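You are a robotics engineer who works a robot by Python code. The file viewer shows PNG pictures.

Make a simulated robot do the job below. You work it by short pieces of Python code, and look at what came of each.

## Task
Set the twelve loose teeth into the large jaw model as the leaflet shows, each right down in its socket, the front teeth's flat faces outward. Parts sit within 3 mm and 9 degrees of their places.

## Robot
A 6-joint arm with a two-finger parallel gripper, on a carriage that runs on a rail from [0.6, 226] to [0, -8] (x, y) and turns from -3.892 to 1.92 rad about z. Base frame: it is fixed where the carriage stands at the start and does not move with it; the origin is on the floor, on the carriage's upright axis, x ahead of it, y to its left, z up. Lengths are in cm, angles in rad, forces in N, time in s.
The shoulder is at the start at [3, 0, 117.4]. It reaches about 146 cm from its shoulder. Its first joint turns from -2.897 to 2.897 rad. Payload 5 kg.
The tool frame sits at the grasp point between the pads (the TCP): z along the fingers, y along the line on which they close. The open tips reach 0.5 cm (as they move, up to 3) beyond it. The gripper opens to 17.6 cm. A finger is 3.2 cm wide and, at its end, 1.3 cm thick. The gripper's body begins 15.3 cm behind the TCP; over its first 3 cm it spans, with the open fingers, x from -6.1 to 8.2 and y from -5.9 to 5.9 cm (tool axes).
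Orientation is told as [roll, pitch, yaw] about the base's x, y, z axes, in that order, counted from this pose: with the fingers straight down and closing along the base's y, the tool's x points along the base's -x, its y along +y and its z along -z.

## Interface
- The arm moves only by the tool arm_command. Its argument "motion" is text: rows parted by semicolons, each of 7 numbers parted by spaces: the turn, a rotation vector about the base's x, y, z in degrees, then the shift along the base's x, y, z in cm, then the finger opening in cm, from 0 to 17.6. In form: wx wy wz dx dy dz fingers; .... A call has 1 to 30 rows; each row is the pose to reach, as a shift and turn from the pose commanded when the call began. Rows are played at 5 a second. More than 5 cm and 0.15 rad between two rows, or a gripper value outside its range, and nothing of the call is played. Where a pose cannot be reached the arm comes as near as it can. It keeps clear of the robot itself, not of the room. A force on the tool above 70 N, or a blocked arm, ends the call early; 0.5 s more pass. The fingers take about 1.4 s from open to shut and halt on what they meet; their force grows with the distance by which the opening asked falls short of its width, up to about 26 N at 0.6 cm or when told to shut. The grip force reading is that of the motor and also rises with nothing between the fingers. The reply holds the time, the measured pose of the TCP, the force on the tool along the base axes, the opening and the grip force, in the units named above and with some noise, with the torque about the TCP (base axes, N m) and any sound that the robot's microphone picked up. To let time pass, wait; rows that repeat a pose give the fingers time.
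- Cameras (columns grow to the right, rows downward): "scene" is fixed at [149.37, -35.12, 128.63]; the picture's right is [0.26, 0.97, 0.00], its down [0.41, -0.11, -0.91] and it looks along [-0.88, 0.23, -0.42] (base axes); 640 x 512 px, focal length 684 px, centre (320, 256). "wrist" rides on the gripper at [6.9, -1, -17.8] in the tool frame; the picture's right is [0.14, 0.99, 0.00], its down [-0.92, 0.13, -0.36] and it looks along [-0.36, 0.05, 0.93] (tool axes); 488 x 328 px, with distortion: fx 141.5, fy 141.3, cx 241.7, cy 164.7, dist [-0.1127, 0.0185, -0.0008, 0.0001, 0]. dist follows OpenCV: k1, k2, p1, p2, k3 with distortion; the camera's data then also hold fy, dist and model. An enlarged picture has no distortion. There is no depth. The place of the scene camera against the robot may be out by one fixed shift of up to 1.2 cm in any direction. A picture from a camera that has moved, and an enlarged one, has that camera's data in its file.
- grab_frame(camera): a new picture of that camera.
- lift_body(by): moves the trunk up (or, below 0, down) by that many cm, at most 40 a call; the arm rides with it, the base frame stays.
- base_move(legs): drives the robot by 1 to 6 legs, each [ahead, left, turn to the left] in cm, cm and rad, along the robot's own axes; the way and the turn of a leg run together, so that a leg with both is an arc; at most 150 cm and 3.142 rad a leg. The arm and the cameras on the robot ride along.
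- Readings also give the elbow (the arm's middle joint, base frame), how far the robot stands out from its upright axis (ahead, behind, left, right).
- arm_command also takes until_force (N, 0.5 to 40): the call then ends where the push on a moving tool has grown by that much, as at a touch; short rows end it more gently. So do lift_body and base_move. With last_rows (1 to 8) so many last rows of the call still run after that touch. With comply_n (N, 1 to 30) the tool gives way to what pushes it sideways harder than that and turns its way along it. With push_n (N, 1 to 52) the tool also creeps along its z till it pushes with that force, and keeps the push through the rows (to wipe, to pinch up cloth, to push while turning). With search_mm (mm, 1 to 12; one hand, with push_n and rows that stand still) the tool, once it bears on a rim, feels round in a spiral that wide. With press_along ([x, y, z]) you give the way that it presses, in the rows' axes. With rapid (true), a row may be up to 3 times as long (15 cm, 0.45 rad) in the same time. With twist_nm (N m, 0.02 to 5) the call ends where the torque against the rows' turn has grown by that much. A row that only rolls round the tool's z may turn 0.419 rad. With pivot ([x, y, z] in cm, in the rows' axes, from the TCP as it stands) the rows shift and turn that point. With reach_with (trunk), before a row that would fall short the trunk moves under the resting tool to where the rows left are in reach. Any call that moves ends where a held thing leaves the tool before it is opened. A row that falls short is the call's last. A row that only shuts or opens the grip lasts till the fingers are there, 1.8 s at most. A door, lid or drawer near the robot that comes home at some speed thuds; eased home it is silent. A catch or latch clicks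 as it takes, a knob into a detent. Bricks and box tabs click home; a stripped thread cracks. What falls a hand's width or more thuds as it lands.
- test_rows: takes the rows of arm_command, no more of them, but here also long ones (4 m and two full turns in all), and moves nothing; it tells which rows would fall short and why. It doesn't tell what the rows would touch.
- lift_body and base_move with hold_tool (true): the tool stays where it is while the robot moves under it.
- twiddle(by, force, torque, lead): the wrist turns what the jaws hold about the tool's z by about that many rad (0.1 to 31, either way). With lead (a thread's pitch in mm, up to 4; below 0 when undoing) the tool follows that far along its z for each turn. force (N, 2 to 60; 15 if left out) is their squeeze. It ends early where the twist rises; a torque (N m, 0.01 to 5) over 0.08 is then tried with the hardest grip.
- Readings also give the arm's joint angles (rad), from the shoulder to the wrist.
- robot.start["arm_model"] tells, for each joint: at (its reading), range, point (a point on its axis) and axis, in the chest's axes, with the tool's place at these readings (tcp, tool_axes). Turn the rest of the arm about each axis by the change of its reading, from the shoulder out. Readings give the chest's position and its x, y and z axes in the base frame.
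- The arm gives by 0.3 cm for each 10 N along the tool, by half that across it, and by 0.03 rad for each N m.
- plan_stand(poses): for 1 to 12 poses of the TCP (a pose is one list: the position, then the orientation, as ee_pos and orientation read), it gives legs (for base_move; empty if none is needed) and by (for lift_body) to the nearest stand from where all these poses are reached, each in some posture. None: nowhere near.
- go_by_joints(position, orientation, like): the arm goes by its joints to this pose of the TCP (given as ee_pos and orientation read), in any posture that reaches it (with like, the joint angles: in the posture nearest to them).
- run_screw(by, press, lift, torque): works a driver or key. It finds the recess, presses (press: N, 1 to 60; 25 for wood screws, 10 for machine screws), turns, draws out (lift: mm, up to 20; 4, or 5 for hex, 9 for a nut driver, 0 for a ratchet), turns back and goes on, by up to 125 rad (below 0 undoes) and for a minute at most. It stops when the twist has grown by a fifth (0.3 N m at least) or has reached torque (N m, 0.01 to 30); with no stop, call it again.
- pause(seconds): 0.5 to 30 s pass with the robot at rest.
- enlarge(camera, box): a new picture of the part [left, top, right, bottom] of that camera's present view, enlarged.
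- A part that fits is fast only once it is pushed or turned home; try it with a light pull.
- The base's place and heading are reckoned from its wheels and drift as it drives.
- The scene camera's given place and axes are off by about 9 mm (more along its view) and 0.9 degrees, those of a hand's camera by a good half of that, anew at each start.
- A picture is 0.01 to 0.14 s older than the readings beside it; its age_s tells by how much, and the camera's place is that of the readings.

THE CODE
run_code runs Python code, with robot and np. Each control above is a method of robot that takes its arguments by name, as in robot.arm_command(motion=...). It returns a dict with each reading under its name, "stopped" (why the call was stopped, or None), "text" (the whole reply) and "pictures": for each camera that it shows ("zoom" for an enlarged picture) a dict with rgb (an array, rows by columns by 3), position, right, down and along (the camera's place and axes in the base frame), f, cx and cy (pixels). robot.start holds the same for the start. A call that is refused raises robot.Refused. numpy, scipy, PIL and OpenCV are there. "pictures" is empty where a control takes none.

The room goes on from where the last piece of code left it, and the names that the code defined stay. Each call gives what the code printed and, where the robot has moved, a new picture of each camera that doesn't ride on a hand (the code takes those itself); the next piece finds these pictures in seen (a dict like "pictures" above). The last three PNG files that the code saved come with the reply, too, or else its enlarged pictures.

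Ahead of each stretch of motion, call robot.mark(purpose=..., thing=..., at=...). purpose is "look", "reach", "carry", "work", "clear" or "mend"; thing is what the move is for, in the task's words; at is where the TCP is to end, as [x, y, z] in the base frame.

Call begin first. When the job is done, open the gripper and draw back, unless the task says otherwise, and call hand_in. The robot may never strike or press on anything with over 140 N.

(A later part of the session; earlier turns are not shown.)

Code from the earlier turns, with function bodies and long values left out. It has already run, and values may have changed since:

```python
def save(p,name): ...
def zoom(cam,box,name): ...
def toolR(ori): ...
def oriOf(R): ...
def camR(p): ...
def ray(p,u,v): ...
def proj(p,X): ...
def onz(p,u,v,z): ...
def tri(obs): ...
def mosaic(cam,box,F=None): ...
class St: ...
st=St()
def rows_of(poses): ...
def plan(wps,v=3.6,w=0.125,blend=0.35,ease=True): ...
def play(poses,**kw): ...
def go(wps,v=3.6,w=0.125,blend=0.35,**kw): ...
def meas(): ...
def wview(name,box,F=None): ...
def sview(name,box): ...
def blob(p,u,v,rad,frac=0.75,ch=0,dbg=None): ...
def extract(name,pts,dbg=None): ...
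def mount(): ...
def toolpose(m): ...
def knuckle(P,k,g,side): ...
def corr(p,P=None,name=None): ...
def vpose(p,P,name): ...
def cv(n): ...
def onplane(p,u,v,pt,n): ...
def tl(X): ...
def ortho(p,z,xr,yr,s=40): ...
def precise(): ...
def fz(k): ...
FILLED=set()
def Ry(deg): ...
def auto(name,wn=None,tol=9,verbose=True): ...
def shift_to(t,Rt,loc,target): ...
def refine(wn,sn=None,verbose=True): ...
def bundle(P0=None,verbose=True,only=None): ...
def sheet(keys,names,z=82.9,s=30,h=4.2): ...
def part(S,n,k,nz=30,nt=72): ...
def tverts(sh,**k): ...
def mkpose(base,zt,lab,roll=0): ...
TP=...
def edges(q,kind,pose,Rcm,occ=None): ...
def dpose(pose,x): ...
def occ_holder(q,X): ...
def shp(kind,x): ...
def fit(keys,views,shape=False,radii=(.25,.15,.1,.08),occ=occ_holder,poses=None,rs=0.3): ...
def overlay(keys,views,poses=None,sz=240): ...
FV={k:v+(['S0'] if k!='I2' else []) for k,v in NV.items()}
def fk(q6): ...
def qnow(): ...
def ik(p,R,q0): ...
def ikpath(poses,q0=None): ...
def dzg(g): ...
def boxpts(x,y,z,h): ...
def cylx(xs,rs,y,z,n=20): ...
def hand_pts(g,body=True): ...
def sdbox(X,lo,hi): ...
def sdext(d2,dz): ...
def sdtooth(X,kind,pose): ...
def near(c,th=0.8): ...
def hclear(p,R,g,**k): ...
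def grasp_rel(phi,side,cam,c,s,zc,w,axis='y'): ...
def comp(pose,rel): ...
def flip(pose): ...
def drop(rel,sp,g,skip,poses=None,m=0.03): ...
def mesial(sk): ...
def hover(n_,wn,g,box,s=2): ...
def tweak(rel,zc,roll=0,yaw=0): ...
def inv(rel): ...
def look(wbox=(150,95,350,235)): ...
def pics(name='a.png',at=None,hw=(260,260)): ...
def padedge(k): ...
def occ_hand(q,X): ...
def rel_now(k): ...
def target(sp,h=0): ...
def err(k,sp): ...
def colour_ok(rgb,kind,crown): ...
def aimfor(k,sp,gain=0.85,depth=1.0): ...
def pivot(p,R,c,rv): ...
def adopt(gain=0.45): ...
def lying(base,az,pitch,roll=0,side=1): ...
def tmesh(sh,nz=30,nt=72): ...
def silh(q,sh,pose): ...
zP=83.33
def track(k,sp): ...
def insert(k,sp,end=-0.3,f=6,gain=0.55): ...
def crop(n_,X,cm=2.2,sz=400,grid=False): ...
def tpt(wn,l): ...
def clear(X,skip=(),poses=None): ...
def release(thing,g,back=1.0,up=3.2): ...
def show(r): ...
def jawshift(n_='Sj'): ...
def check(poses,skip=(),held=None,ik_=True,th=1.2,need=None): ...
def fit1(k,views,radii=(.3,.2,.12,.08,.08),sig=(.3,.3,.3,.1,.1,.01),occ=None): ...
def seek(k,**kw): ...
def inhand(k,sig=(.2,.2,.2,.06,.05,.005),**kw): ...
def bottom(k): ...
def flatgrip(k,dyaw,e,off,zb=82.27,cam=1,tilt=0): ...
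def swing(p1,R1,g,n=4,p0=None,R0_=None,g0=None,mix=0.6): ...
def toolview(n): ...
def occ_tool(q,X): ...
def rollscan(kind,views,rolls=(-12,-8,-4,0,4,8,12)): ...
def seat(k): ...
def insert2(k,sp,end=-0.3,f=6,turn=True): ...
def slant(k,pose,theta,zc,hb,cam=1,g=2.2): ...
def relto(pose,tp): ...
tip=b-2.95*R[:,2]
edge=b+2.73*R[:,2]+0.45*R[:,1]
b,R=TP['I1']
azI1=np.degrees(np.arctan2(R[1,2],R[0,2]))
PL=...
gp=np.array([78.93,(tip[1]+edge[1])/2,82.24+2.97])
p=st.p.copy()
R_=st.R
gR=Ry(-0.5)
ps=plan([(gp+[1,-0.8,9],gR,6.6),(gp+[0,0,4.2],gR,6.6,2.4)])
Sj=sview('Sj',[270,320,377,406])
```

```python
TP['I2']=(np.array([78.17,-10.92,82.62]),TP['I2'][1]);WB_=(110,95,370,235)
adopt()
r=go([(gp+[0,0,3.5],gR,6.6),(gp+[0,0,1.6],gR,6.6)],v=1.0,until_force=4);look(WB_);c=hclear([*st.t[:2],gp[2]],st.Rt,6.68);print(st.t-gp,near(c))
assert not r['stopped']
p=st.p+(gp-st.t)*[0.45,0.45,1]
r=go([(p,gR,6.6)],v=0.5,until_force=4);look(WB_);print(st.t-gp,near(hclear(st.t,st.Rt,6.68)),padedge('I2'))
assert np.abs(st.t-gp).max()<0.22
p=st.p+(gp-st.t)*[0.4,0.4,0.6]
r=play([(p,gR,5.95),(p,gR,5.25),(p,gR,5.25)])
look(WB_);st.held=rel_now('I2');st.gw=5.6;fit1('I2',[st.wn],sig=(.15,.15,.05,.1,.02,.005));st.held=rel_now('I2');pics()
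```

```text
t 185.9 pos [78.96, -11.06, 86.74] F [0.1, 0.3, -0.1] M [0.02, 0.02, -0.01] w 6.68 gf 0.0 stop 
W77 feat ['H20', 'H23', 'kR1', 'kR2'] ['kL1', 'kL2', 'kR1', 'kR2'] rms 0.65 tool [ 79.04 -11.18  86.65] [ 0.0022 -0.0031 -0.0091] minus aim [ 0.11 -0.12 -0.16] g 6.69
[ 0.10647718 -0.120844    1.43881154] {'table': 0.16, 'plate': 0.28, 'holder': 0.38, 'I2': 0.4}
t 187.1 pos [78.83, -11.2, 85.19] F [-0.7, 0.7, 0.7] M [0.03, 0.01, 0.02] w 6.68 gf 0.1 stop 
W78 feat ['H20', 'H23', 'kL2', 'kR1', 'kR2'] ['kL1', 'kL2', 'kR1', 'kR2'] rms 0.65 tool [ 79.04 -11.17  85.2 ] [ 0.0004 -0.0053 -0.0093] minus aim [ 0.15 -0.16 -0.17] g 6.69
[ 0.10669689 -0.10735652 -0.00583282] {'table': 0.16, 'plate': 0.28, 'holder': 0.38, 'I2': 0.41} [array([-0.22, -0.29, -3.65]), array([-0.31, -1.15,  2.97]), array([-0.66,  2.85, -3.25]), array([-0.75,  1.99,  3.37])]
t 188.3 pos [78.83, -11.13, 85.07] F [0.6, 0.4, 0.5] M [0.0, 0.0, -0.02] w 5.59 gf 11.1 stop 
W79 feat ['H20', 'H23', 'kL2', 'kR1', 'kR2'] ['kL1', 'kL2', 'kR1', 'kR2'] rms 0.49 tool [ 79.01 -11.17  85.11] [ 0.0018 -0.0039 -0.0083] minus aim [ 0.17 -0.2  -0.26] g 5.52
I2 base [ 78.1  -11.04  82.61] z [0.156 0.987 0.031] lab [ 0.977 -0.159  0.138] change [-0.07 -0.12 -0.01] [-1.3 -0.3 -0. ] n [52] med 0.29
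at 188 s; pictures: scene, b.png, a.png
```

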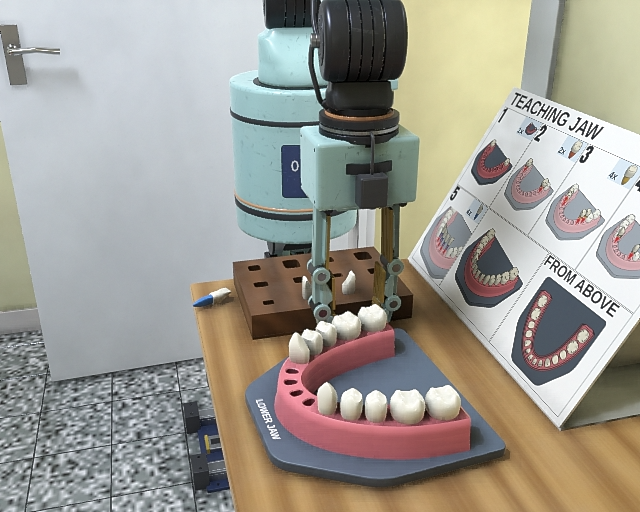

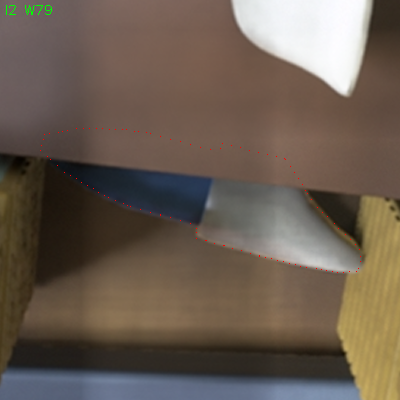

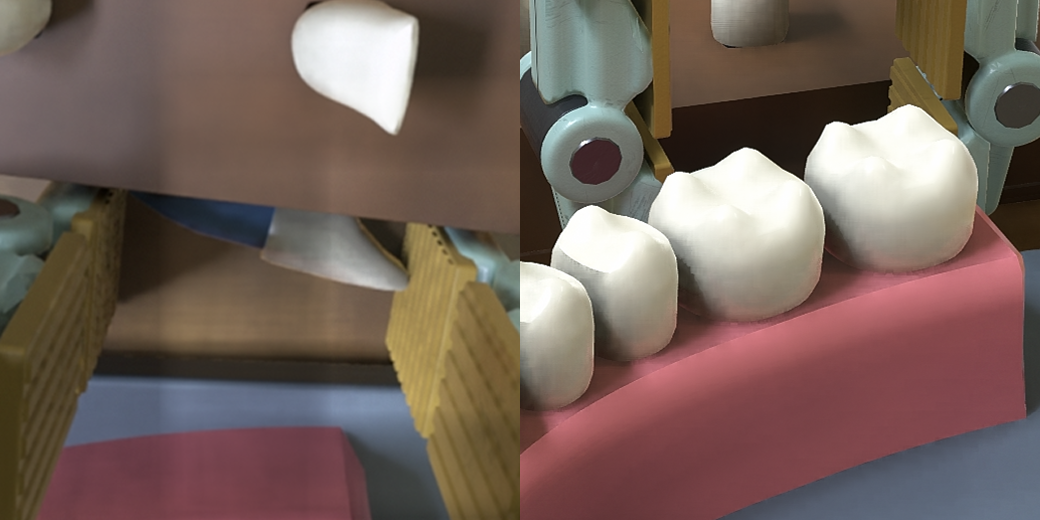

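```python
stage=lying([93.2,-12.0,zP+0.67],60,1.8,-8,1);sp_,sR=target(stage);p=st.p.copy()
robot.mark(purpose='carry',thing='first incisor',at=sp_.tolist())
r=go([(p+[0.05,0,1.6],gR,5.2,1.0),(p+[0.6,0,6.5],gR,5.2)],v=2.0);look(WB_);inhand('I2',sig=(.2,.2,.2,.1,.05,.05));pics()
```

```text
t 190.0 pos [79.35, -10.93, 91.65] F [-0.2, 0.5, 0.3] M [-0.03, 0.0, 0.0] w 5.59 gf 11.6 stop 
W80 feat ['H20', 'H23', 'kL1', 'kR1', 'kR2'] ['kL1', 'kL2', 'kR1', 'kR2'] rms 0.53 tool [ 79.51 -11.    91.71] [ 0.0009 -0.0036 -0.0087] minus aim [ 0.07 -0.04 -0.17] g 5.52
I2 base [ 78.6  -10.87  89.22] z [0.14  0.989 0.04 ] lab [ 0.984 -0.143  0.102] change [0.   0.   0.01] [0.9 0.7 2.1] n [115, 75] med 0.25
  in hand: base [0.92 0.12 2.49] axis [-0.131  0.991 -0.038] lab [-0.986 -0.134 -0.099]
at 190 s; pictures: scene, b.png, a.png
```

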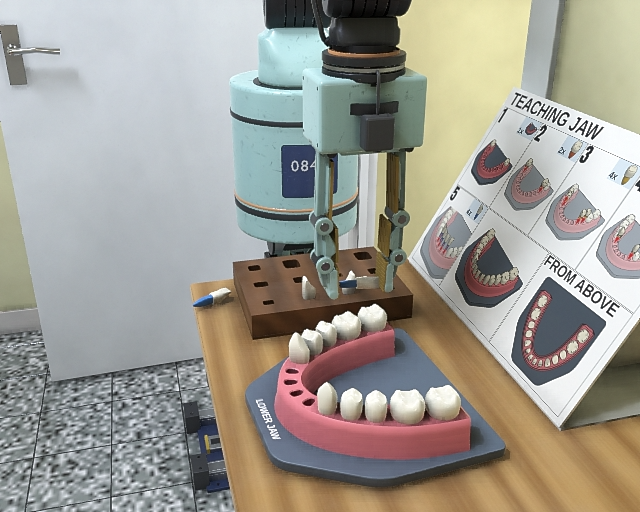

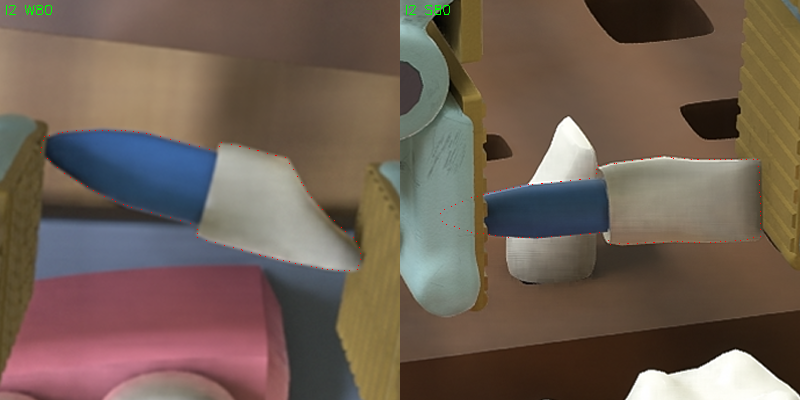

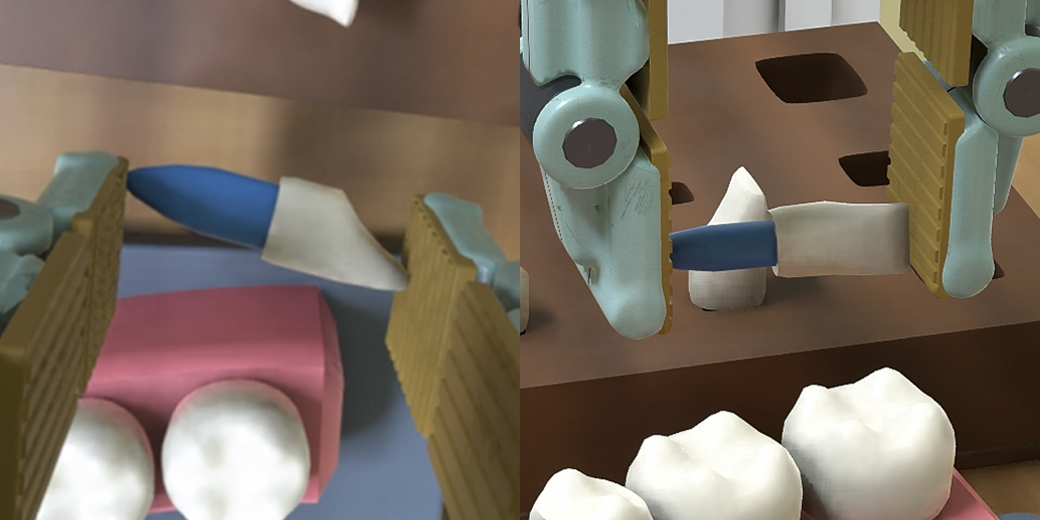

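```python
stage=lying([93.2,-12.0,zP+0.67],60,2.2,-6.5,1);sp_,sR=target(stage);print(np.degrees(oriOf(sR)),near(hclear(sp_,sR,6.5,skip=['I2']),2))
ps=plan([(st.p+[1.2,0,2],gR,5.2),(sp_+[-2,0,7.2],sR,5.2),(sp_+[0,0,4.5],sR,5.2),(sp_+[0,0,1.0],sR,5.2,2.0)],v=3.0);check(ps,skip=['I2'],held=('I',st.held,5.6),th=2.0,need=0.6)
r=play(ps);track('I2',stage)
dz=max(zP-bottom('I2'),0.05-hclear(st.t,st.Rt,5.6)['plate'])
r=go([(st.p+[0,0,dz-0.08],sR,5.2)],v=0.45,until_force=3);track('I2',stage);print(bottom('I2'))
assert abs(bottom('I2')-zP)<0.25
p=st.p.copy();b,R=TP['I2'];TP['I2']=lying([*b[:2],zP+0.67],np.degrees(np.arctan2(R[1,2],R[0,2])),1.8,-7,1);gp,gR=flatgrip('I2',0,0.4,0,zP+0.27,1)
robot.mark(purpose='clear',thing='first incisor',at=(p+[0,0,2.2]).tolist())
r=play([(p,sR,6.4),(p+[0,0,1],sR,6.4),(p+[0,0,2.2],sR,6.4)])
robot.mark(purpose='reach',thing='first incisor',at=gp.tolist())
ps=plan([(gp+[0,0,2.1],gR,2.5)]);check(ps,need=0.3,th=2)
r=play(ps);look();seek('I2',sig=(.3,.3,.1,.1,.01,.002));pics()
```

```text
[ -0.11426411  -0.82089937 -22.48337704] {'plate': 0.05, 'gum': 1.33, 'P4': 1.42, 'table': 1.43, 'P3': 1.5, 'C2': 1.5, 'M4': 1.54, 'M1': 1.97}
9 rows {'plate': (1.02, 8), 'P3': (1.5, 3), 'P4': (1.5, 8), 'C2': (1.51, 8), 'M1': (1.5, 2), 'M3': (1.52, 2), 'M4': (1.69, 8)}
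  ik err 0.0 max dq 0.1 end [ 0.13  0.95  1.42 -0.01  0.76  0.26] margin 0.78
t 192.2 pos [94.12, -12.55, 87.27] F [-0.5, 0.2, 0.2] M [0.0, -0.02, -0.01] w 5.59 gf 11.4 stop 
W81 feat ['kL2', 'kR1', 'kR2'] ['kL1', 'kL2', 'kR1', 'kR2'] rms 0.39 tool [ 94.22 -12.6   87.34] [-0.0004 -0.0195 -0.3964] minus aim [ 0.25 -0.15 -0.16] g 5.53
  tooth vs seat: base [ 0.27 -0.15  0.84] tip [-1.19 -2.66  0.72] rot deg [-0.  -0.3 -0.2]
(aim resynced)
t 193.6 pos [94.0, -12.53, 86.47] F [-0.1, -0.9, 0.0] M [0.03, 0.01, -0.03] w 5.59 gf 10.9 stop stopped in row 3: the force on the tool changed by as much a
W82 feat ['kL1', 'kL2', 'kR1', 'kR2'] ['kL1', 'kL2', 'kR1', 'kR2'] rms 0.35 tool [ 93.98 -12.53  86.48] [-0.0016 -0.0173 -0.3935] minus aim [-0.02 -0.    0.01] g 5.54
  tooth vs seat: base [ 0.02 -0.09 -0.02] tip [-1.43 -2.6  -0.13] rot deg [-0.  -0.2 -0.1]
83.34898332127291
t 194.7 pos [93.99, -12.56, 88.56] F [-0.2, -0.1, -0.3] M [-0.01, 0.04, -0.02] w 6.4 gf 0.0 stop 
15 rows {'gum': (1.44, 5), 'P2': (1.58, 9), 'P3': (1.5, 0), 'P4': (1.5, 1), 'C2': (1.52, 0), 'I2': (0.83, 1), 'M1': (1.5, 5), 'M2': (1.5, 2), 'M3': (1.98, 6), 'M4': (1.5, 2)}
  ik err 0.0 max dq 0.12 end [0.11 0.95 1.41 0.   0.79 1.98] margin 1.02
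t 198.1 pos [94.23, -10.37, 88.54] F [0.3, 0.8, -0.3] M [-0.07, -0.02, -0.04] w 2.48 gf 0.0 stop 
W83 feat ['kL1', 'kL2', 'kR2'] [] rms 0.26 tool [ 94.32 -10.31  88.7 ] [-8.000e-04 -1.900e-03 -2.096e+00] minus aim [0.1  0.05 0.1 ] g 2.46
I2 base [ 93.36 -12.07  84.03] z [0.504 0.863 0.036] lab [ 0.855 -0.504  0.122] change [0.14 0.02 0.03] [-0.3  0.3 -0. ] n [107, 57] med 0.46
at 198 s; pictures: scene, b.png, a.png
```

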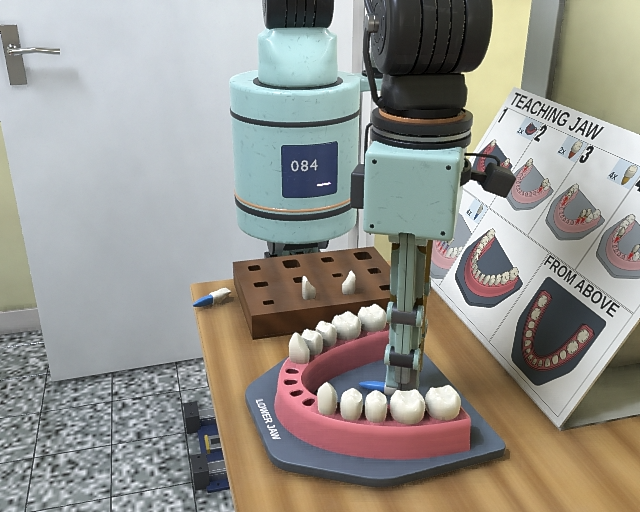

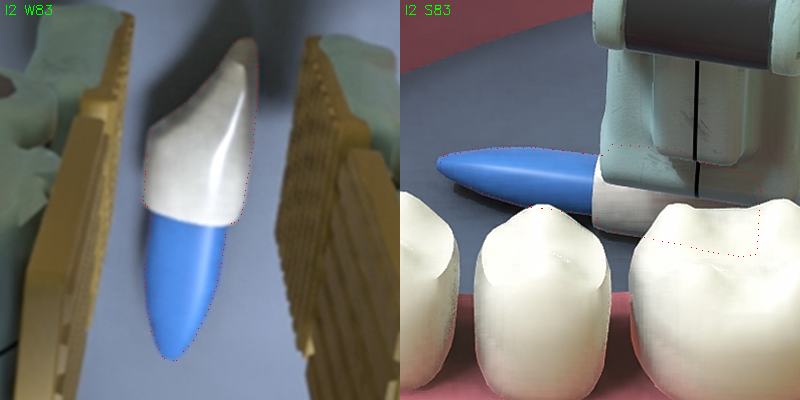

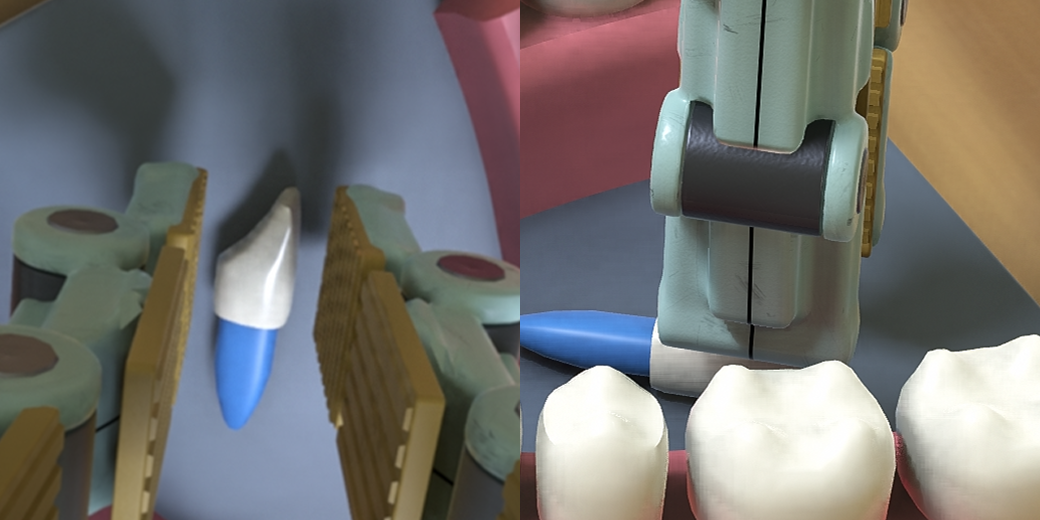

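```python
gp,_=flatgrip('I2',0,0.35,0,zP+0.3,1);adopt()
r=go([(gp+[0,0,1.2],gR,2.5),(gp,gR,2.5,0.45)],v=0.9,until_force=3)
look();print(st.t-gp,near(hclear(st.t,st.Rt,2.5),1),padedge('I2'))
assert np.abs(st.t-gp).max()<0.25
p=st.p+(gp-st.t)*0.5
r=play([(p,gR,1.95),(p,gR,0.8),(p,gR,0.8)])
assert 1.55<r['grip_width']<1.95
look();st.held=rel_now('I2');inhand('I2',sig=(.2,.2,.2,.1,.05,.005));print(padedge('I2'))
sp=seat('B2');ip,iR=target(sp)
robot.mark(purpose='carry',thing='first incisor',at=ip.tolist())
r=go([(p+[0,-0.3,7.3],gR,0.8)],v=2.2);look();inhand('I2',sig=(.2,.2,.2,.1,.05,.005));HV=[st.wn,st.sn];rollscan('I',HV);pics()
ip,iR=target(sp);print(near(hclear(ip,iR,2.3,skip=['I2']),2))
ps=plan(swing(ip+[-0.3,0.5,6.2],iR,0.8)+[(ip+[0,0,4.0],iR,0.8,2.0)]);check(ps,skip=['I2'],held=('I',st.held,1.7),th=2.0)
print(robot.test_rows(motion=rows_of(ps+[(ip,iR,1.6)]))['text'])
```

```text
t 199.6 pos [94.27, -10.46, 86.49] F [0.5, 0.4, -1.3] M [-0.04, 0.02, 0.04] w 2.48 gf 0.1 stop 
W84 feat ['A2', 'A1', 'kL1', 'kL2', 'kR2'] [] rms 0.43 tool [ 94.29 -10.43  86.38] [-0.0023 -0.0031 -2.0918] minus aim [-0.06 -0.05 -0.14] g 2.47
[-0.05698627 -0.05183634 -0.14467129] {'plate': -0.01, 'I2': 0.36} [array([-0.56, -1.36,  3.43]), array([-0.87,  1.1 ,  3.45]), array([-0.44, -1.32,  0.24]), array([-0.75,  1.14,  0.25])]
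t 200.8 pos [94.27, -10.46, 86.46] F [0.6, -0.8, -0.6] M [0.0, 0.03, 0.0] w 1.74 gf 22.4 stop 
W85 feat ['A2', 'A1', 'kL1', 'kL2', 'kR2'] [] rms 0.57 tool [ 94.3  -10.45  86.37] [-0.0026 -0.0032 -2.0918] minus aim [-0.07 -0.09 -0.23] g 1.65
I2 base [ 93.32 -12.13  84.03] z [0.502 0.864 0.043] lab [ 0.856 -0.503  0.121] change [-0.05 -0.06  0.  ] [0.1 0.4 0. ] n [72, 53] med 0.38
  in hand: base [-1.94 -0.01  2.34] axis [ 0.999  0.005 -0.046] lab [-0.011  0.992 -0.124]
[array([-0.66, -0.96,  3.5 ]), array([-0.87,  0.76,  3.51]), array([-0.51, -0.93,  0.31]), array([-0.73,  0.8 ,  0.31])]
t 202.3 pos [94.37, -10.73, 93.9] F [0.9, 0.6, 1.0] M [0.03, -0.03, 0.02] w 1.74 gf 23.0 stop 
W86 feat ['H10', 'H11', 'kL1', 'kL2', 'kR1', 'kR2'] [] rms 0.77 tool [ 94.39 -10.8   93.85] [-2.0000e-03 -2.4000e-03 -2.0918e+00] minus aim [ 0.02 -0.15 -0.05] g 1.65
I2 base [ 93.42 -12.45  91.61] z [0.503 0.863 0.046] lab [ 0.855 -0.504  0.122] change [0.02 0.03 0.09] [-0.1  0.1 -0. ] n [92, 53] med 0.34
  in hand: base [-1.9  -0.01  2.25] axis [ 0.999  0.006 -0.048] lab [-0.012  0.992 -0.124]
-12 cost 0.672 113 [-0.02 -0.04 -0.07  0.01  0.03]
-8 cost 0.777 135 [-0.04 -0.01  0.07  0.01 -0.02]
-4 cost 0.555 137 [-0.01 -0.01 -0.    0.01 -0.  ]
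0 cost 0.359 133 [-0. -0.  0. -0.  0.]
4 cost 0.581 137 [ 0.    0.01 -0.01 -0.01  0.01]
8 cost 0.874 132 [ 0.01  0.01 -0.05 -0.01  0.02]
12 cost 1.074 123 [ 0.02  0.01 -0.08 -0.01  0.04]
{'gum': 0.26, 'C1': 0.82, 'C2': 0.85, 'P1': 1.5, 'P4': 1.5}
16 rows {'gum': (1.05, 15), 'P1': (1.5, 15), 'C1': (1.11, 15), 'C2': (1.64, 15)}
  ik err 0.0 max dq 0.15 end [0.59 1.19 1.62 1.79 1.45 0.32] margin 0.56
every row is in reach
at 202 s; pictures: scene, b.png, a.png
```

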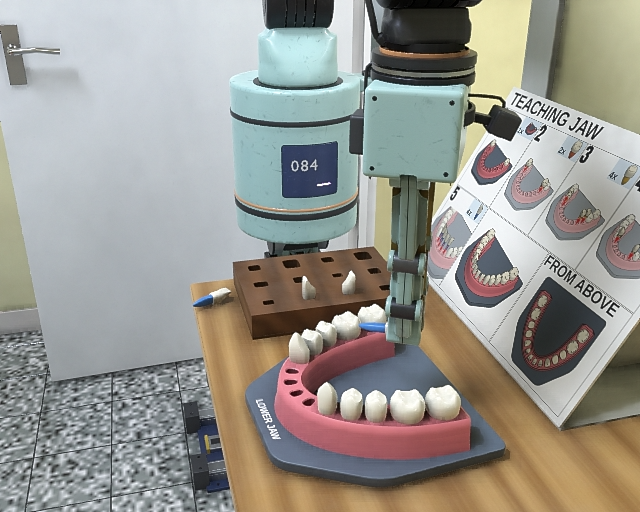

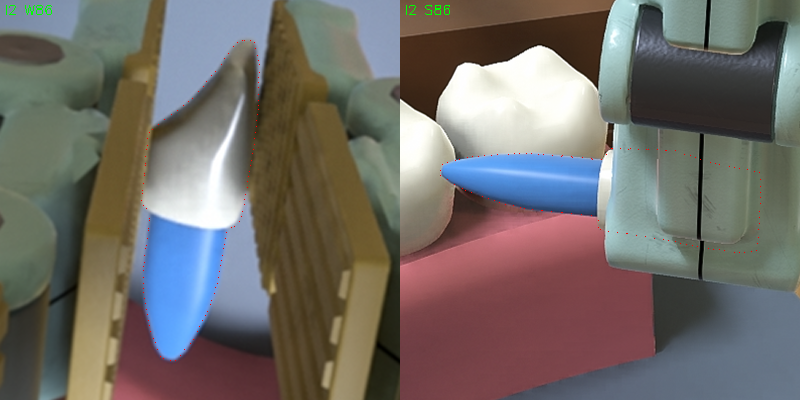

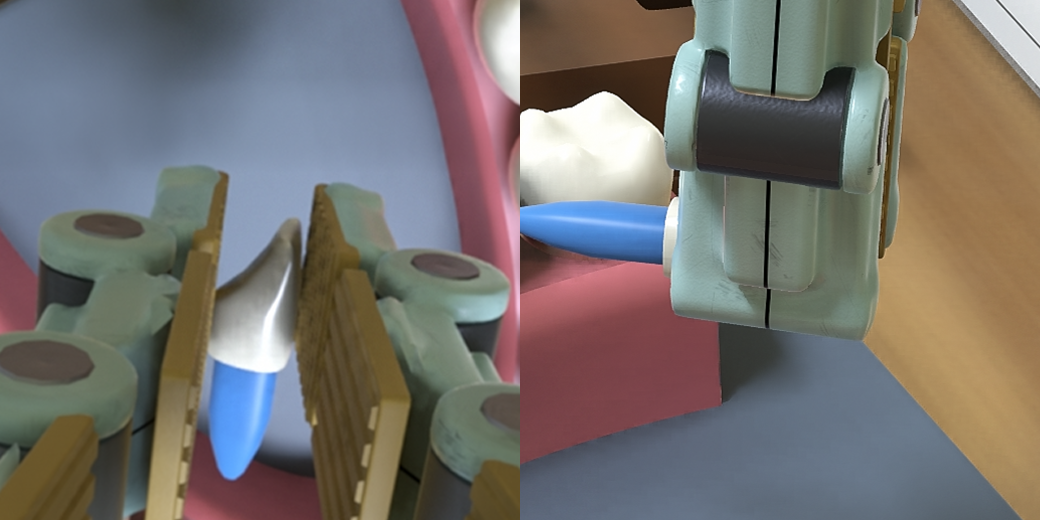

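```python
r=play(ps);look();inhand('I2',sig=(.05,.05,.1,.01,.01,.002),radii=(.15,.1,.08));err('I2',sp);pics(at=TP['I2'][0])
```

```text
t 205.9 pos [95.26, -23.17, 92.5] F [-0.7, 0.9, 0.4] M [-0.02, 0.01, -0.02] w 1.74 gf 22.6 stop 
W87 feat ['kL1', 'kL2', 'kR1', 'kR2'] ['kL1', 'kL2', 'kR2'] rms 0.64 tool [ 95.48 -23.3   92.45] [ 0.1581  1.5189 -2.2531] minus aim [ 0.07 -0.2  -0.24] g 1.65
I2 base [ 97.19 -21.79  90.39] z [-0.004  0.008  1.   ] lab [ 0.57  -0.822  0.009] change [ 0.11  0.08 -0.05] [0.4 0.1 0. ] n [79, 53] med 0.42
  in hand: base [-1.95  0.    2.38] axis [ 0.999 -0.001 -0.049] lab [-0.006  0.992 -0.124]
  tooth vs seat: base [ 0.19 -0.13  3.71] tip [ 0.2  -0.15  0.81] rot deg [-0.4 -0.3 -0.2]
at 206 s; pictures: scene, b.png, a.png
```

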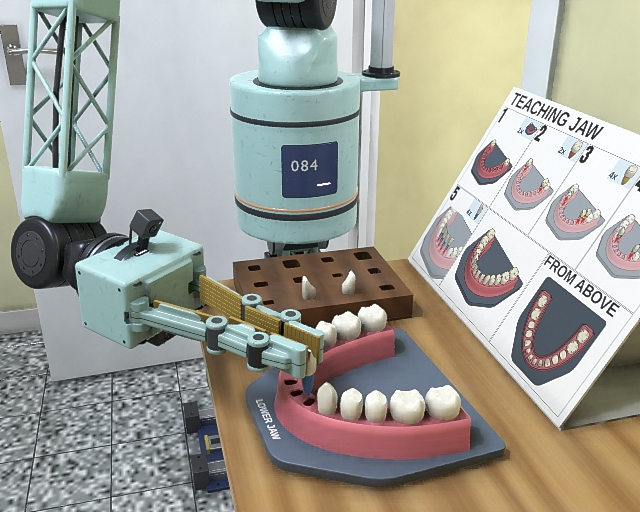

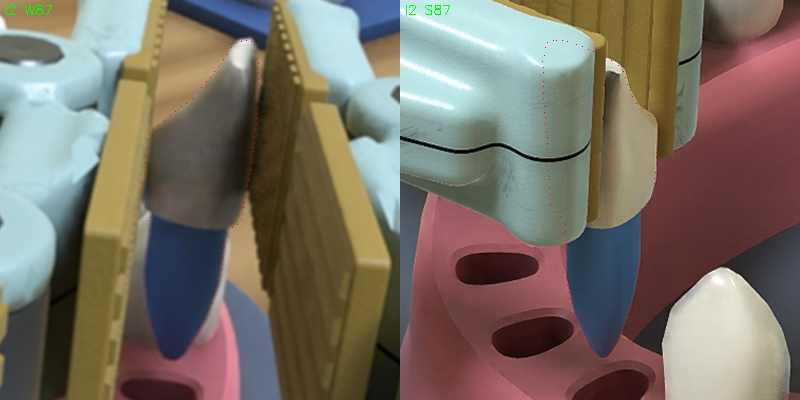

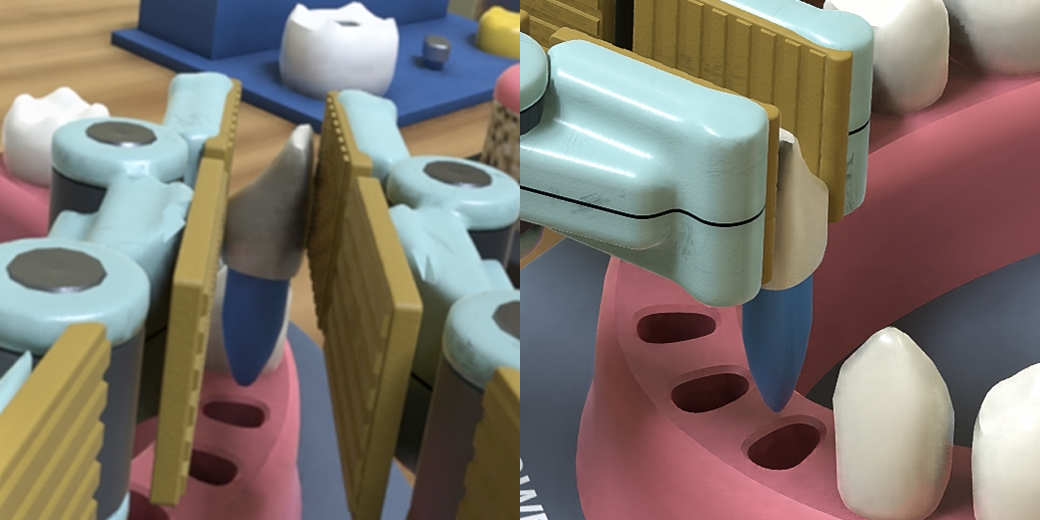

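```python
r=insert2('I2',sp,end=-0.3,f=6)
```

```text
t 207.2 pos [95.31, -23.12, 90.73] F [0.3, 0.0, 0.0] M [0.03, -0.03, -0.04] w 1.74 gf 22.7 stop 
W88 feat ['kL1', 'kL2', 'kR1', 'kR2'] ['kL1', 'kL2', 'kR2'] rms 0.67 tool [ 95.4  -23.16  90.73] [ 0.1196  1.5166 -2.2901] minus aim [ 0.1  -0.13 -0.16] g 1.65
  tooth vs seat: base [0.1  0.01 1.98] tip [ 0.1  -0.01 -0.92] rot deg [-0.5 -0.1 -0.1]
(aim resynced)
t 209.3 pos [95.21, -23.13, 88.91] F [1.6, -0.2, 0.0] M [0.02, -0.04, -0.08] w 1.74 gf 22.6 stop stopped in row 7: the force on the tool changed by as much a
W89 feat ['kL1', 'kL2', 'kR1', 'kR2'] ['kL1', 'kL2', 'kR2'] rms 0.61 tool [ 95.33 -23.15  88.8 ] [ 0.1487  1.521  -2.2622] minus aim [ 0.12 -0.02 -0.11] g 1.65
  tooth vs seat: base [0.03 0.02 0.06] tip [ 0.05  0.01 -2.84] rot deg [-0.3 -0.3 -0.2]
at 209 s; pictures: scene, b.png, a.png
```

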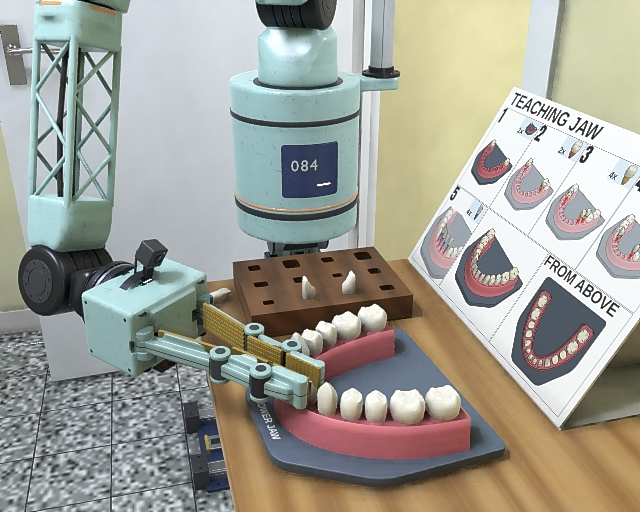

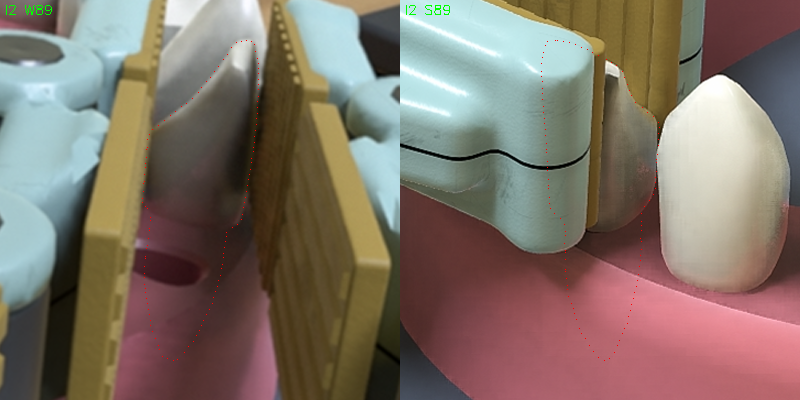

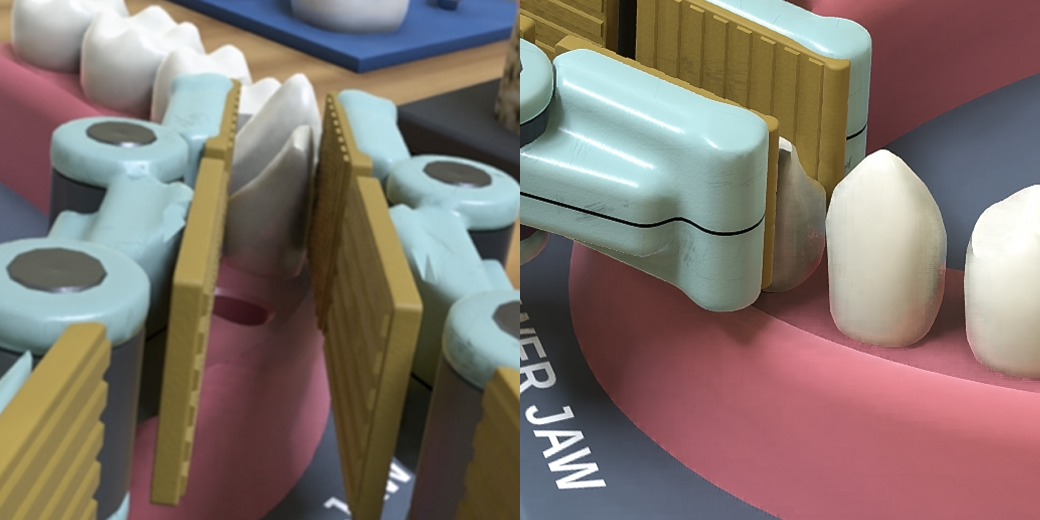

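```python
r=release('first incisor',2.3,back=1.0,up=3.6)
TP['I2']=sp;FILLED.add('B2')
def gripI1(e):
    b,R=TP['I1'];p=b+R[:,2]*(e+1.6);p[2]=82.42+2.97+dzg(1.5);return p,Ry(np.degrees(np.arctan2(R[1,2],R[0,2]))-180)
gp,gR=gripI1(-0.6);print(near(hclear(gp,gR,2.3),3))
robot.mark(purpose='reach',thing='second incisor',at=gp.tolist())
ps=plan(swing(gp+[2.0,0,7.2],gR,2.3,p0=st.p+[0,0,1.5])+[(gp+[0,0,4.0],gR,2.3,2.2)]);check(ps,th=2,need=0.6)
r=play(ps);look();seek('I1',radii=(.12,.08),sig=(.1,.1,.1,.03,.003,.002));pics();print(near(hclear([*st.t[:2],gp[2]],st.Rt,st.gw)))
Sj=sview('Sj',[270,345,377,431]);save(Sj,'c.png');jawshift()
```

```text
3 rows {'gum': (0.48, 0), 'C1': (0.94, 0), 'C2': (0.6, 1), 'I2': (0.2, 0)}
t 210.8 pos [94.55, -23.77, 92.35] F [0.6, -0.3, -0.2] M [-0.02, 0.02, 0.07] w 2.34 gf 0.1 stop 
{'table': 0.24, 'holder': 0.33, 'I1': 0.37}
19 rows {'holder': (0.89, 18), 'P4': (1.52, 3), 'C2': (0.95, 2), 'I2': (1.45, 0), 'I1': (1.5, 17)}
  ik err 0.0 max dq 0.12 end [ 0.4   0.71  2.03 -0.    0.41  0.77] margin 0.54
t 215.1 pos [65.79, -26.83, 89.06] F [-0.8, 0.8, 0.2] M [-0.02, -0.03, 0.02] w 2.34 gf 0.0 stop 
W90 feat ['H00', 'H10', 'H20', 'H11', 'kL1', 'kR1', 'kR2'] ['kL1', 'kL2', 'kR1', 'kR2'] rms 0.75 tool [ 65.84 -26.86  89.  ] [-5.0000e-04  3.0000e-04 -1.1673e+00] minus aim [-0.11 -0.07 -0.23] g 2.34
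I1 base [ 66.35 -27.72  82.76] z [-0.392  0.92   0.002] lab [0.029 0.01  1.   ] change [ 0.   -0.02  0.01] [-0.3 -0.   0. ] n [112, 71] med 0.45
{'table': 0.24, 'I1': 0.26, 'holder': 0.37}
shift px {'A2': [-1.5, -0.1], 'A1': [-0.4, 0.1], 'B1': [-5.4, 1.2]}
at 215 s; pictures: scene, b.png, a.png, c.png
```

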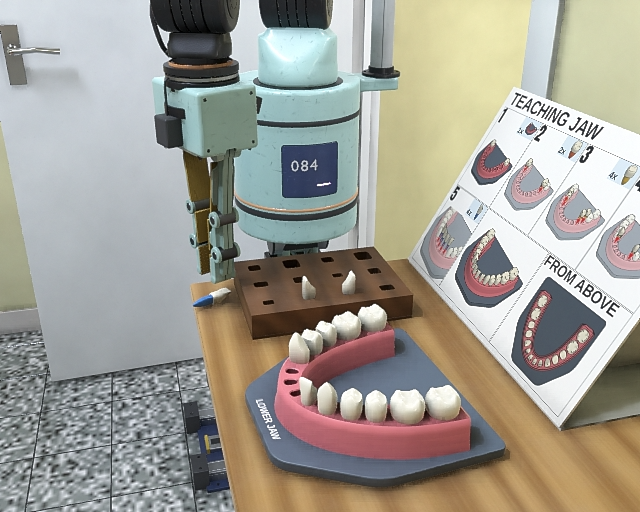

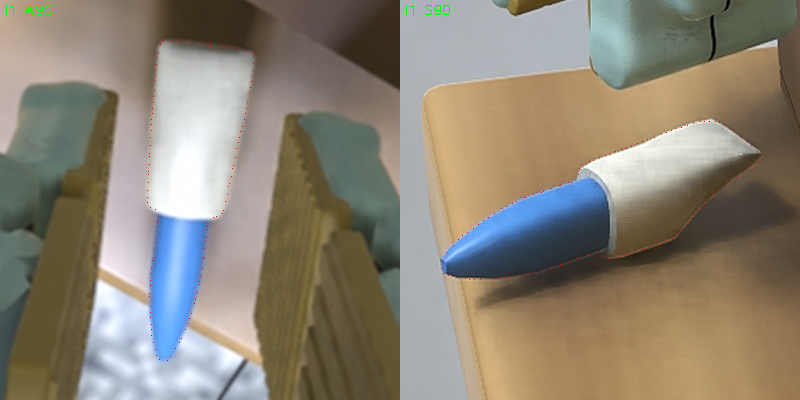

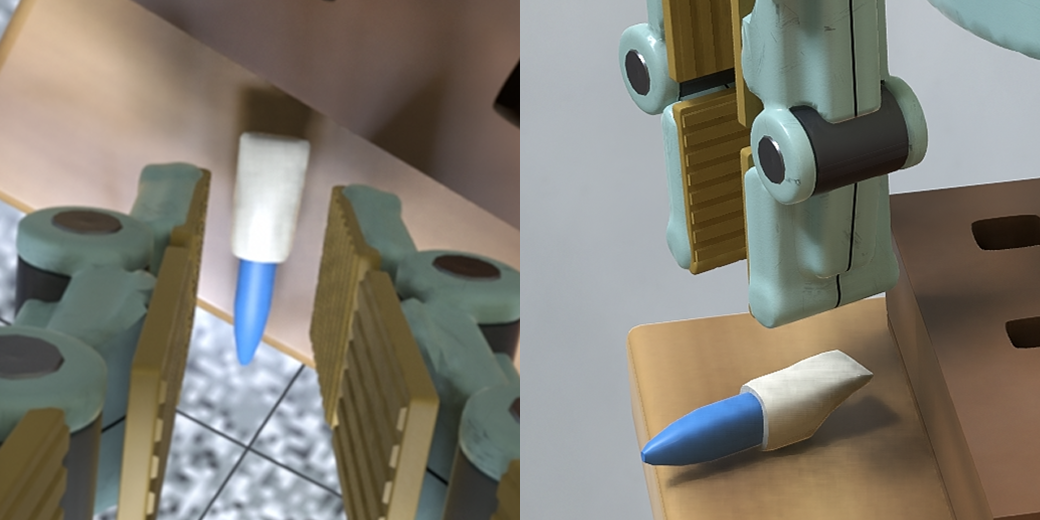

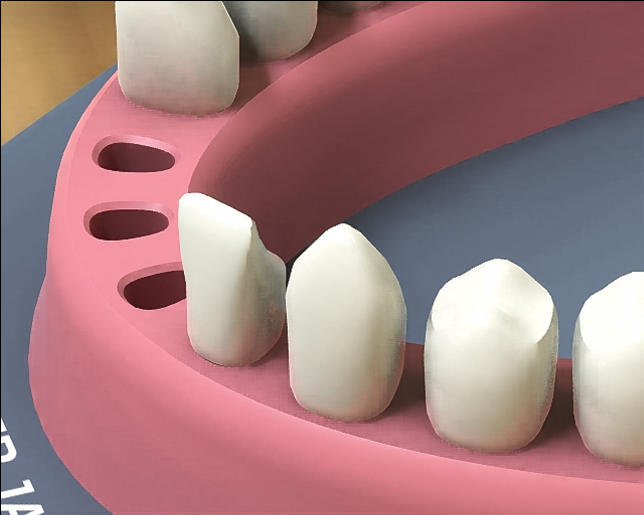

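```python
gp,_=gripI1(-0.6);adopt()
r=go([(gp+[0,0,3.0],gR,2.3),(gp+[0,0,1.4],gR,2.3),(gp,gR,2.3,0.5)],v=0.9,until_force=4)
look();print(st.t-gp,near(hclear(st.t,st.Rt,2.34),1),padedge('I1'))
assert np.abs(st.t-gp).max()<0.25 and not r['stopped']
g2,_=gripI1(-0.35);print(near(hclear(g2,gR,1.8)));p=st.p+(g2-st.t)*[0.6,0.7,0.6]
r=play([(st.p*0.5+p*0.5,gR,1.95),(p,gR,1.65),(p,gR,0.6),(p,gR,0.6)])
look();st.held=rel_now('I1');inhand('I1',sig=(.2,.2,.2,.1,.05,.005));print(padedge('I1'))
assert 1.3<r['grip_width']<1.8
sp=seat('A1');ip,iR=target(sp)
robot.mark(purpose='carry',thing='second incisor',at=ip.tolist())
r=go([(p+[0,-0.3,1.2],gR,0.6,1.2),(p+[1.0,-0.5,6.0],gR,0.6)],v=2.2);look();inhand('I1',sig=(.2,.2,.2,.1,.05,.005));HV=[st.wn,st.sn];rollscan('I',HV,(-8,-4,-2,0,2,4,8));pics()
ip,iR=target(sp);print(drop(inv(st.held),sp,1.5,['I1']),near(hclear(ip+[0,0,.4],iR,2.2,skip=['I1']),2))
ps=plan(swing(ip+[-2,-0.8,6.0],iR,0.6,p0=st.p+[0,0,1.5])+[(ip+[0,0,4.0],iR,0.6,2.0)]);check(ps,skip=['I1'],held=('I',st.held,1.5),th=2.0)
print(robot.test_rows(motion=rows_of(ps+[(ip,iR,1.6)]))['text'])
```

```text
t 217.1 pos [65.94, -26.75, 85.23] F [-0.3, -0.2, -0.5] M [0.01, -0.03, -0.04] w 2.34 gf 0.0 stop 
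W91 feat ['H00', 'H10', 'H20', 'H11', 'kL1', 'kL2', 'kR1', 'kR2'] ['kL1', 'kL2', 'kR1', 'kR2'] rms 0.75 tool [ 65.98 -26.8   85.24] [-0.0034  0.003  -1.1669] minus aim [ 0.02 -0.    0.01] g 2.33
[ 0.02309338 -0.00128077  0.01174304] {'table': 0.24, 'holder': 0.34, 'I1': 0.4} [array([ 1.15, -0.5 ,  2.6 ]), array([-1.19, -0.44,  2.6 ]), array([ 1.14, -0.5 , -0.6 ]), array([-1.2 , -0.44, -0.6 ])]
{'I1': 0.12, 'table': 0.28, 'holder': 0.31}
t 218.2 pos [66.0, -26.57, 85.29] F [0.8, 0.6, 1.0] M [-0.01, 0.0, 0.01] w 1.58 gf 19.9 stop 
W92 feat ['H00', 'H10', 'H20', 'H11', 'kL1', 'kL2', 'kR1', 'kR2'] ['kL1', 'kL2', 'kR1', 'kR2'] rms 0.93 tool [ 65.89 -26.66  85.25] [-0.003   0.0023 -1.1667] minus aim [ 0.   -0.02  0.02] g 1.44
I1 base [ 66.35 -27.7   82.77] z [-0.408  0.913 -0.004] lab [0.026 0.015 1.   ] change [0.   0.02 0.01] [0.4 0.9 0. ] n [92, 35] med 0.36
  in hand: base [-1.14  0.02  2.47] axis [ 1.    -0.016  0.006] lab [ 0.006  0.027 -1.   ]
[array([ 0.76, -0.48,  2.76]), array([-0.82, -0.44,  2.73]), array([ 0.81, -0.5 , -0.44]), array([-0.77, -0.46, -0.46])]
t 219.6 pos [67.02, -27.12, 91.57] F [0.0, 0.3, -1.1] M [0.01, -0.03, -0.01] w 1.58 gf 19.9 stop 
W93 feat ['H00', 'H10', 'H20', 'H11', 'kL1', 'kR1', 'kR2'] ['kL1', 'kL2', 'kR1', 'kR2'] rms 0.57 tool [ 67.01 -27.27  91.49] [-0.0034  0.0014 -1.1665] minus aim [ 0.12 -0.13  0.26] g 1.45
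I1 base [ 67.47 -28.31  89.02] z [-0.41   0.912 -0.003] lab [0.027 0.016 1.   ] change [-0.   -0.    0.01] [-0.1  0.2  0. ] n [96, 48] med 0.31
  in hand: base [-1.14  0.02  2.47] axis [ 1.    -0.018  0.005] lab [ 0.005  0.027 -1.   ]
-8 cost 0.496 140 [ 0.01  0.05 -0.03 -0.   -0.01]
-4 cost 0.451 142 [ 0.    0.03 -0.01  0.   -0.  ]
-2 cost 0.438 143 [ 0.    0.01 -0.01  0.   -0.  ]
0 cost 0.458 136 [-0.  0.  0.  0. -0.]
2 cost 0.445 134 [-0. -0.  0. -0. -0.]
4 cost 0.379 137 [-0.01 -0.02  0.01  0.   -0.  ]
8 cost 0.522 133 [-0.01 -0.03  0.03  0.   -0.  ]
0.55 {'gum': -0.1, 'I2': 0.83, 'C2': 0.86, 'P4': 1.5, 'C1': 1.51}
17 rows {'C2': (1.5, 12), 'gum': (1.05, 16), 'I2': (1.45, 16)}
  ik err 0.0 max dq 0.13 end [0.6  1.47 0.83 1.26 1.91 0.81] margin 0.1
every row is in reach
at 220 s; pictures: scene, b.png, a.png
```

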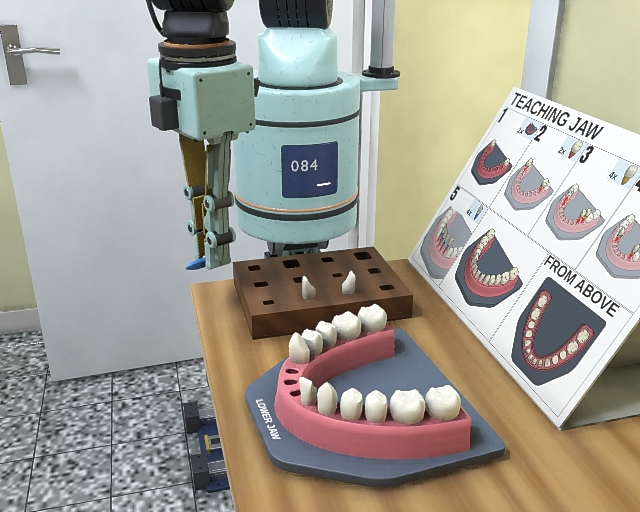

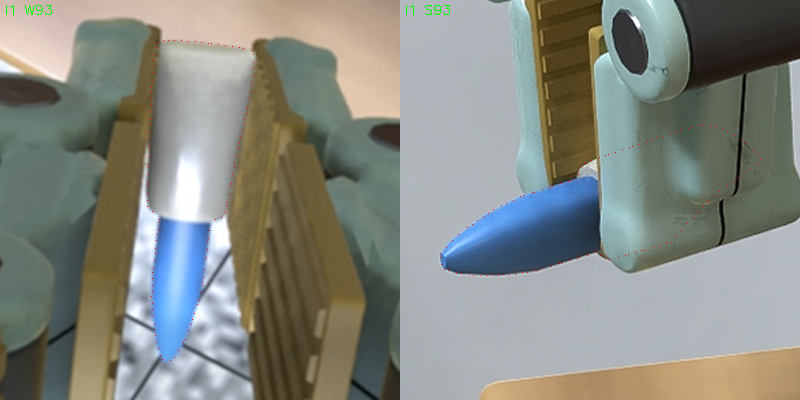

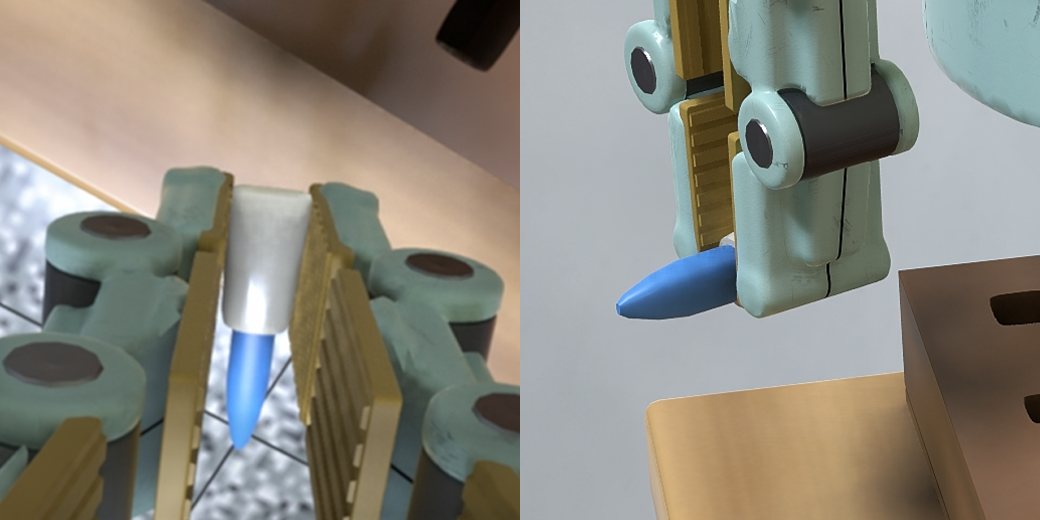

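```python
st.held=dpose(st.held,np.r_[0,0,0,0,0,np.radians(1.2)*(-1 if st.held[1][1,0]<0 else 1)]);print(st.held[1][:,1]);ip,iR=target(sp)
ps=plan(swing(ip+[-2,-0.8,6.0],iR,0.6,p0=st.p+[0,0,1.5])+[(ip+[0,0,4.0],iR,0.6,2.0)]);check(ps,skip=['I1'],held=('I',st.held,1.5),th=2.0,need=0.6)
r=play(ps);look();inhand('I1',sig=(.05,.1,.05,.04,.01,.002),radii=(.2,.1,.08));err('I1',sp);pics(at=TP['I1'][0])
```

```text
[ 0.00502309  0.00622943 -0.99996798]
17 rows {'C2': (1.5, 15), 'gum': (1.05, 16), 'I2': (1.46, 16)}
  ik err 0.0 max dq 0.13 end [0.59 1.48 0.79 1.25 1.93 0.83] margin 0.08
t 223.5 pos [92.94, -24.92, 91.86] F [-0.1, 0.2, -1.0] M [0.11, -0.03, -0.11] w 1.5 gf 19.1 stop 
W94 feat ['H23', 'kL1', 'kL2', 'kR1', 'kR2'] ['kL2', 'kR2'] rms 0.8 tool [ 93.04 -25.09  91.82] [-2.035   1.5516  2.5615] minus aim [0.03 0.03 0.01] g 1.45
I1 base [ 93.33 -22.64  90.7 ] z [ 0.013 -0.008  1.   ] lab [-0.109 -0.994 -0.006] change [ 0. -0.  0.] [-0.1 -0.8  0. ] n [82, 42] med 0.37
  in hand: base [-1.14  0.02  2.46] axis [ 1.    -0.004  0.003] lab [ 0.003  0.006 -1.   ]
  tooth vs seat: base [0.03 0.03 4.02] tip [-0.01  0.06  1.12] rot deg [0.4 0.7 0.1]
at 223 s; pictures: scene, b.png, a.png
```

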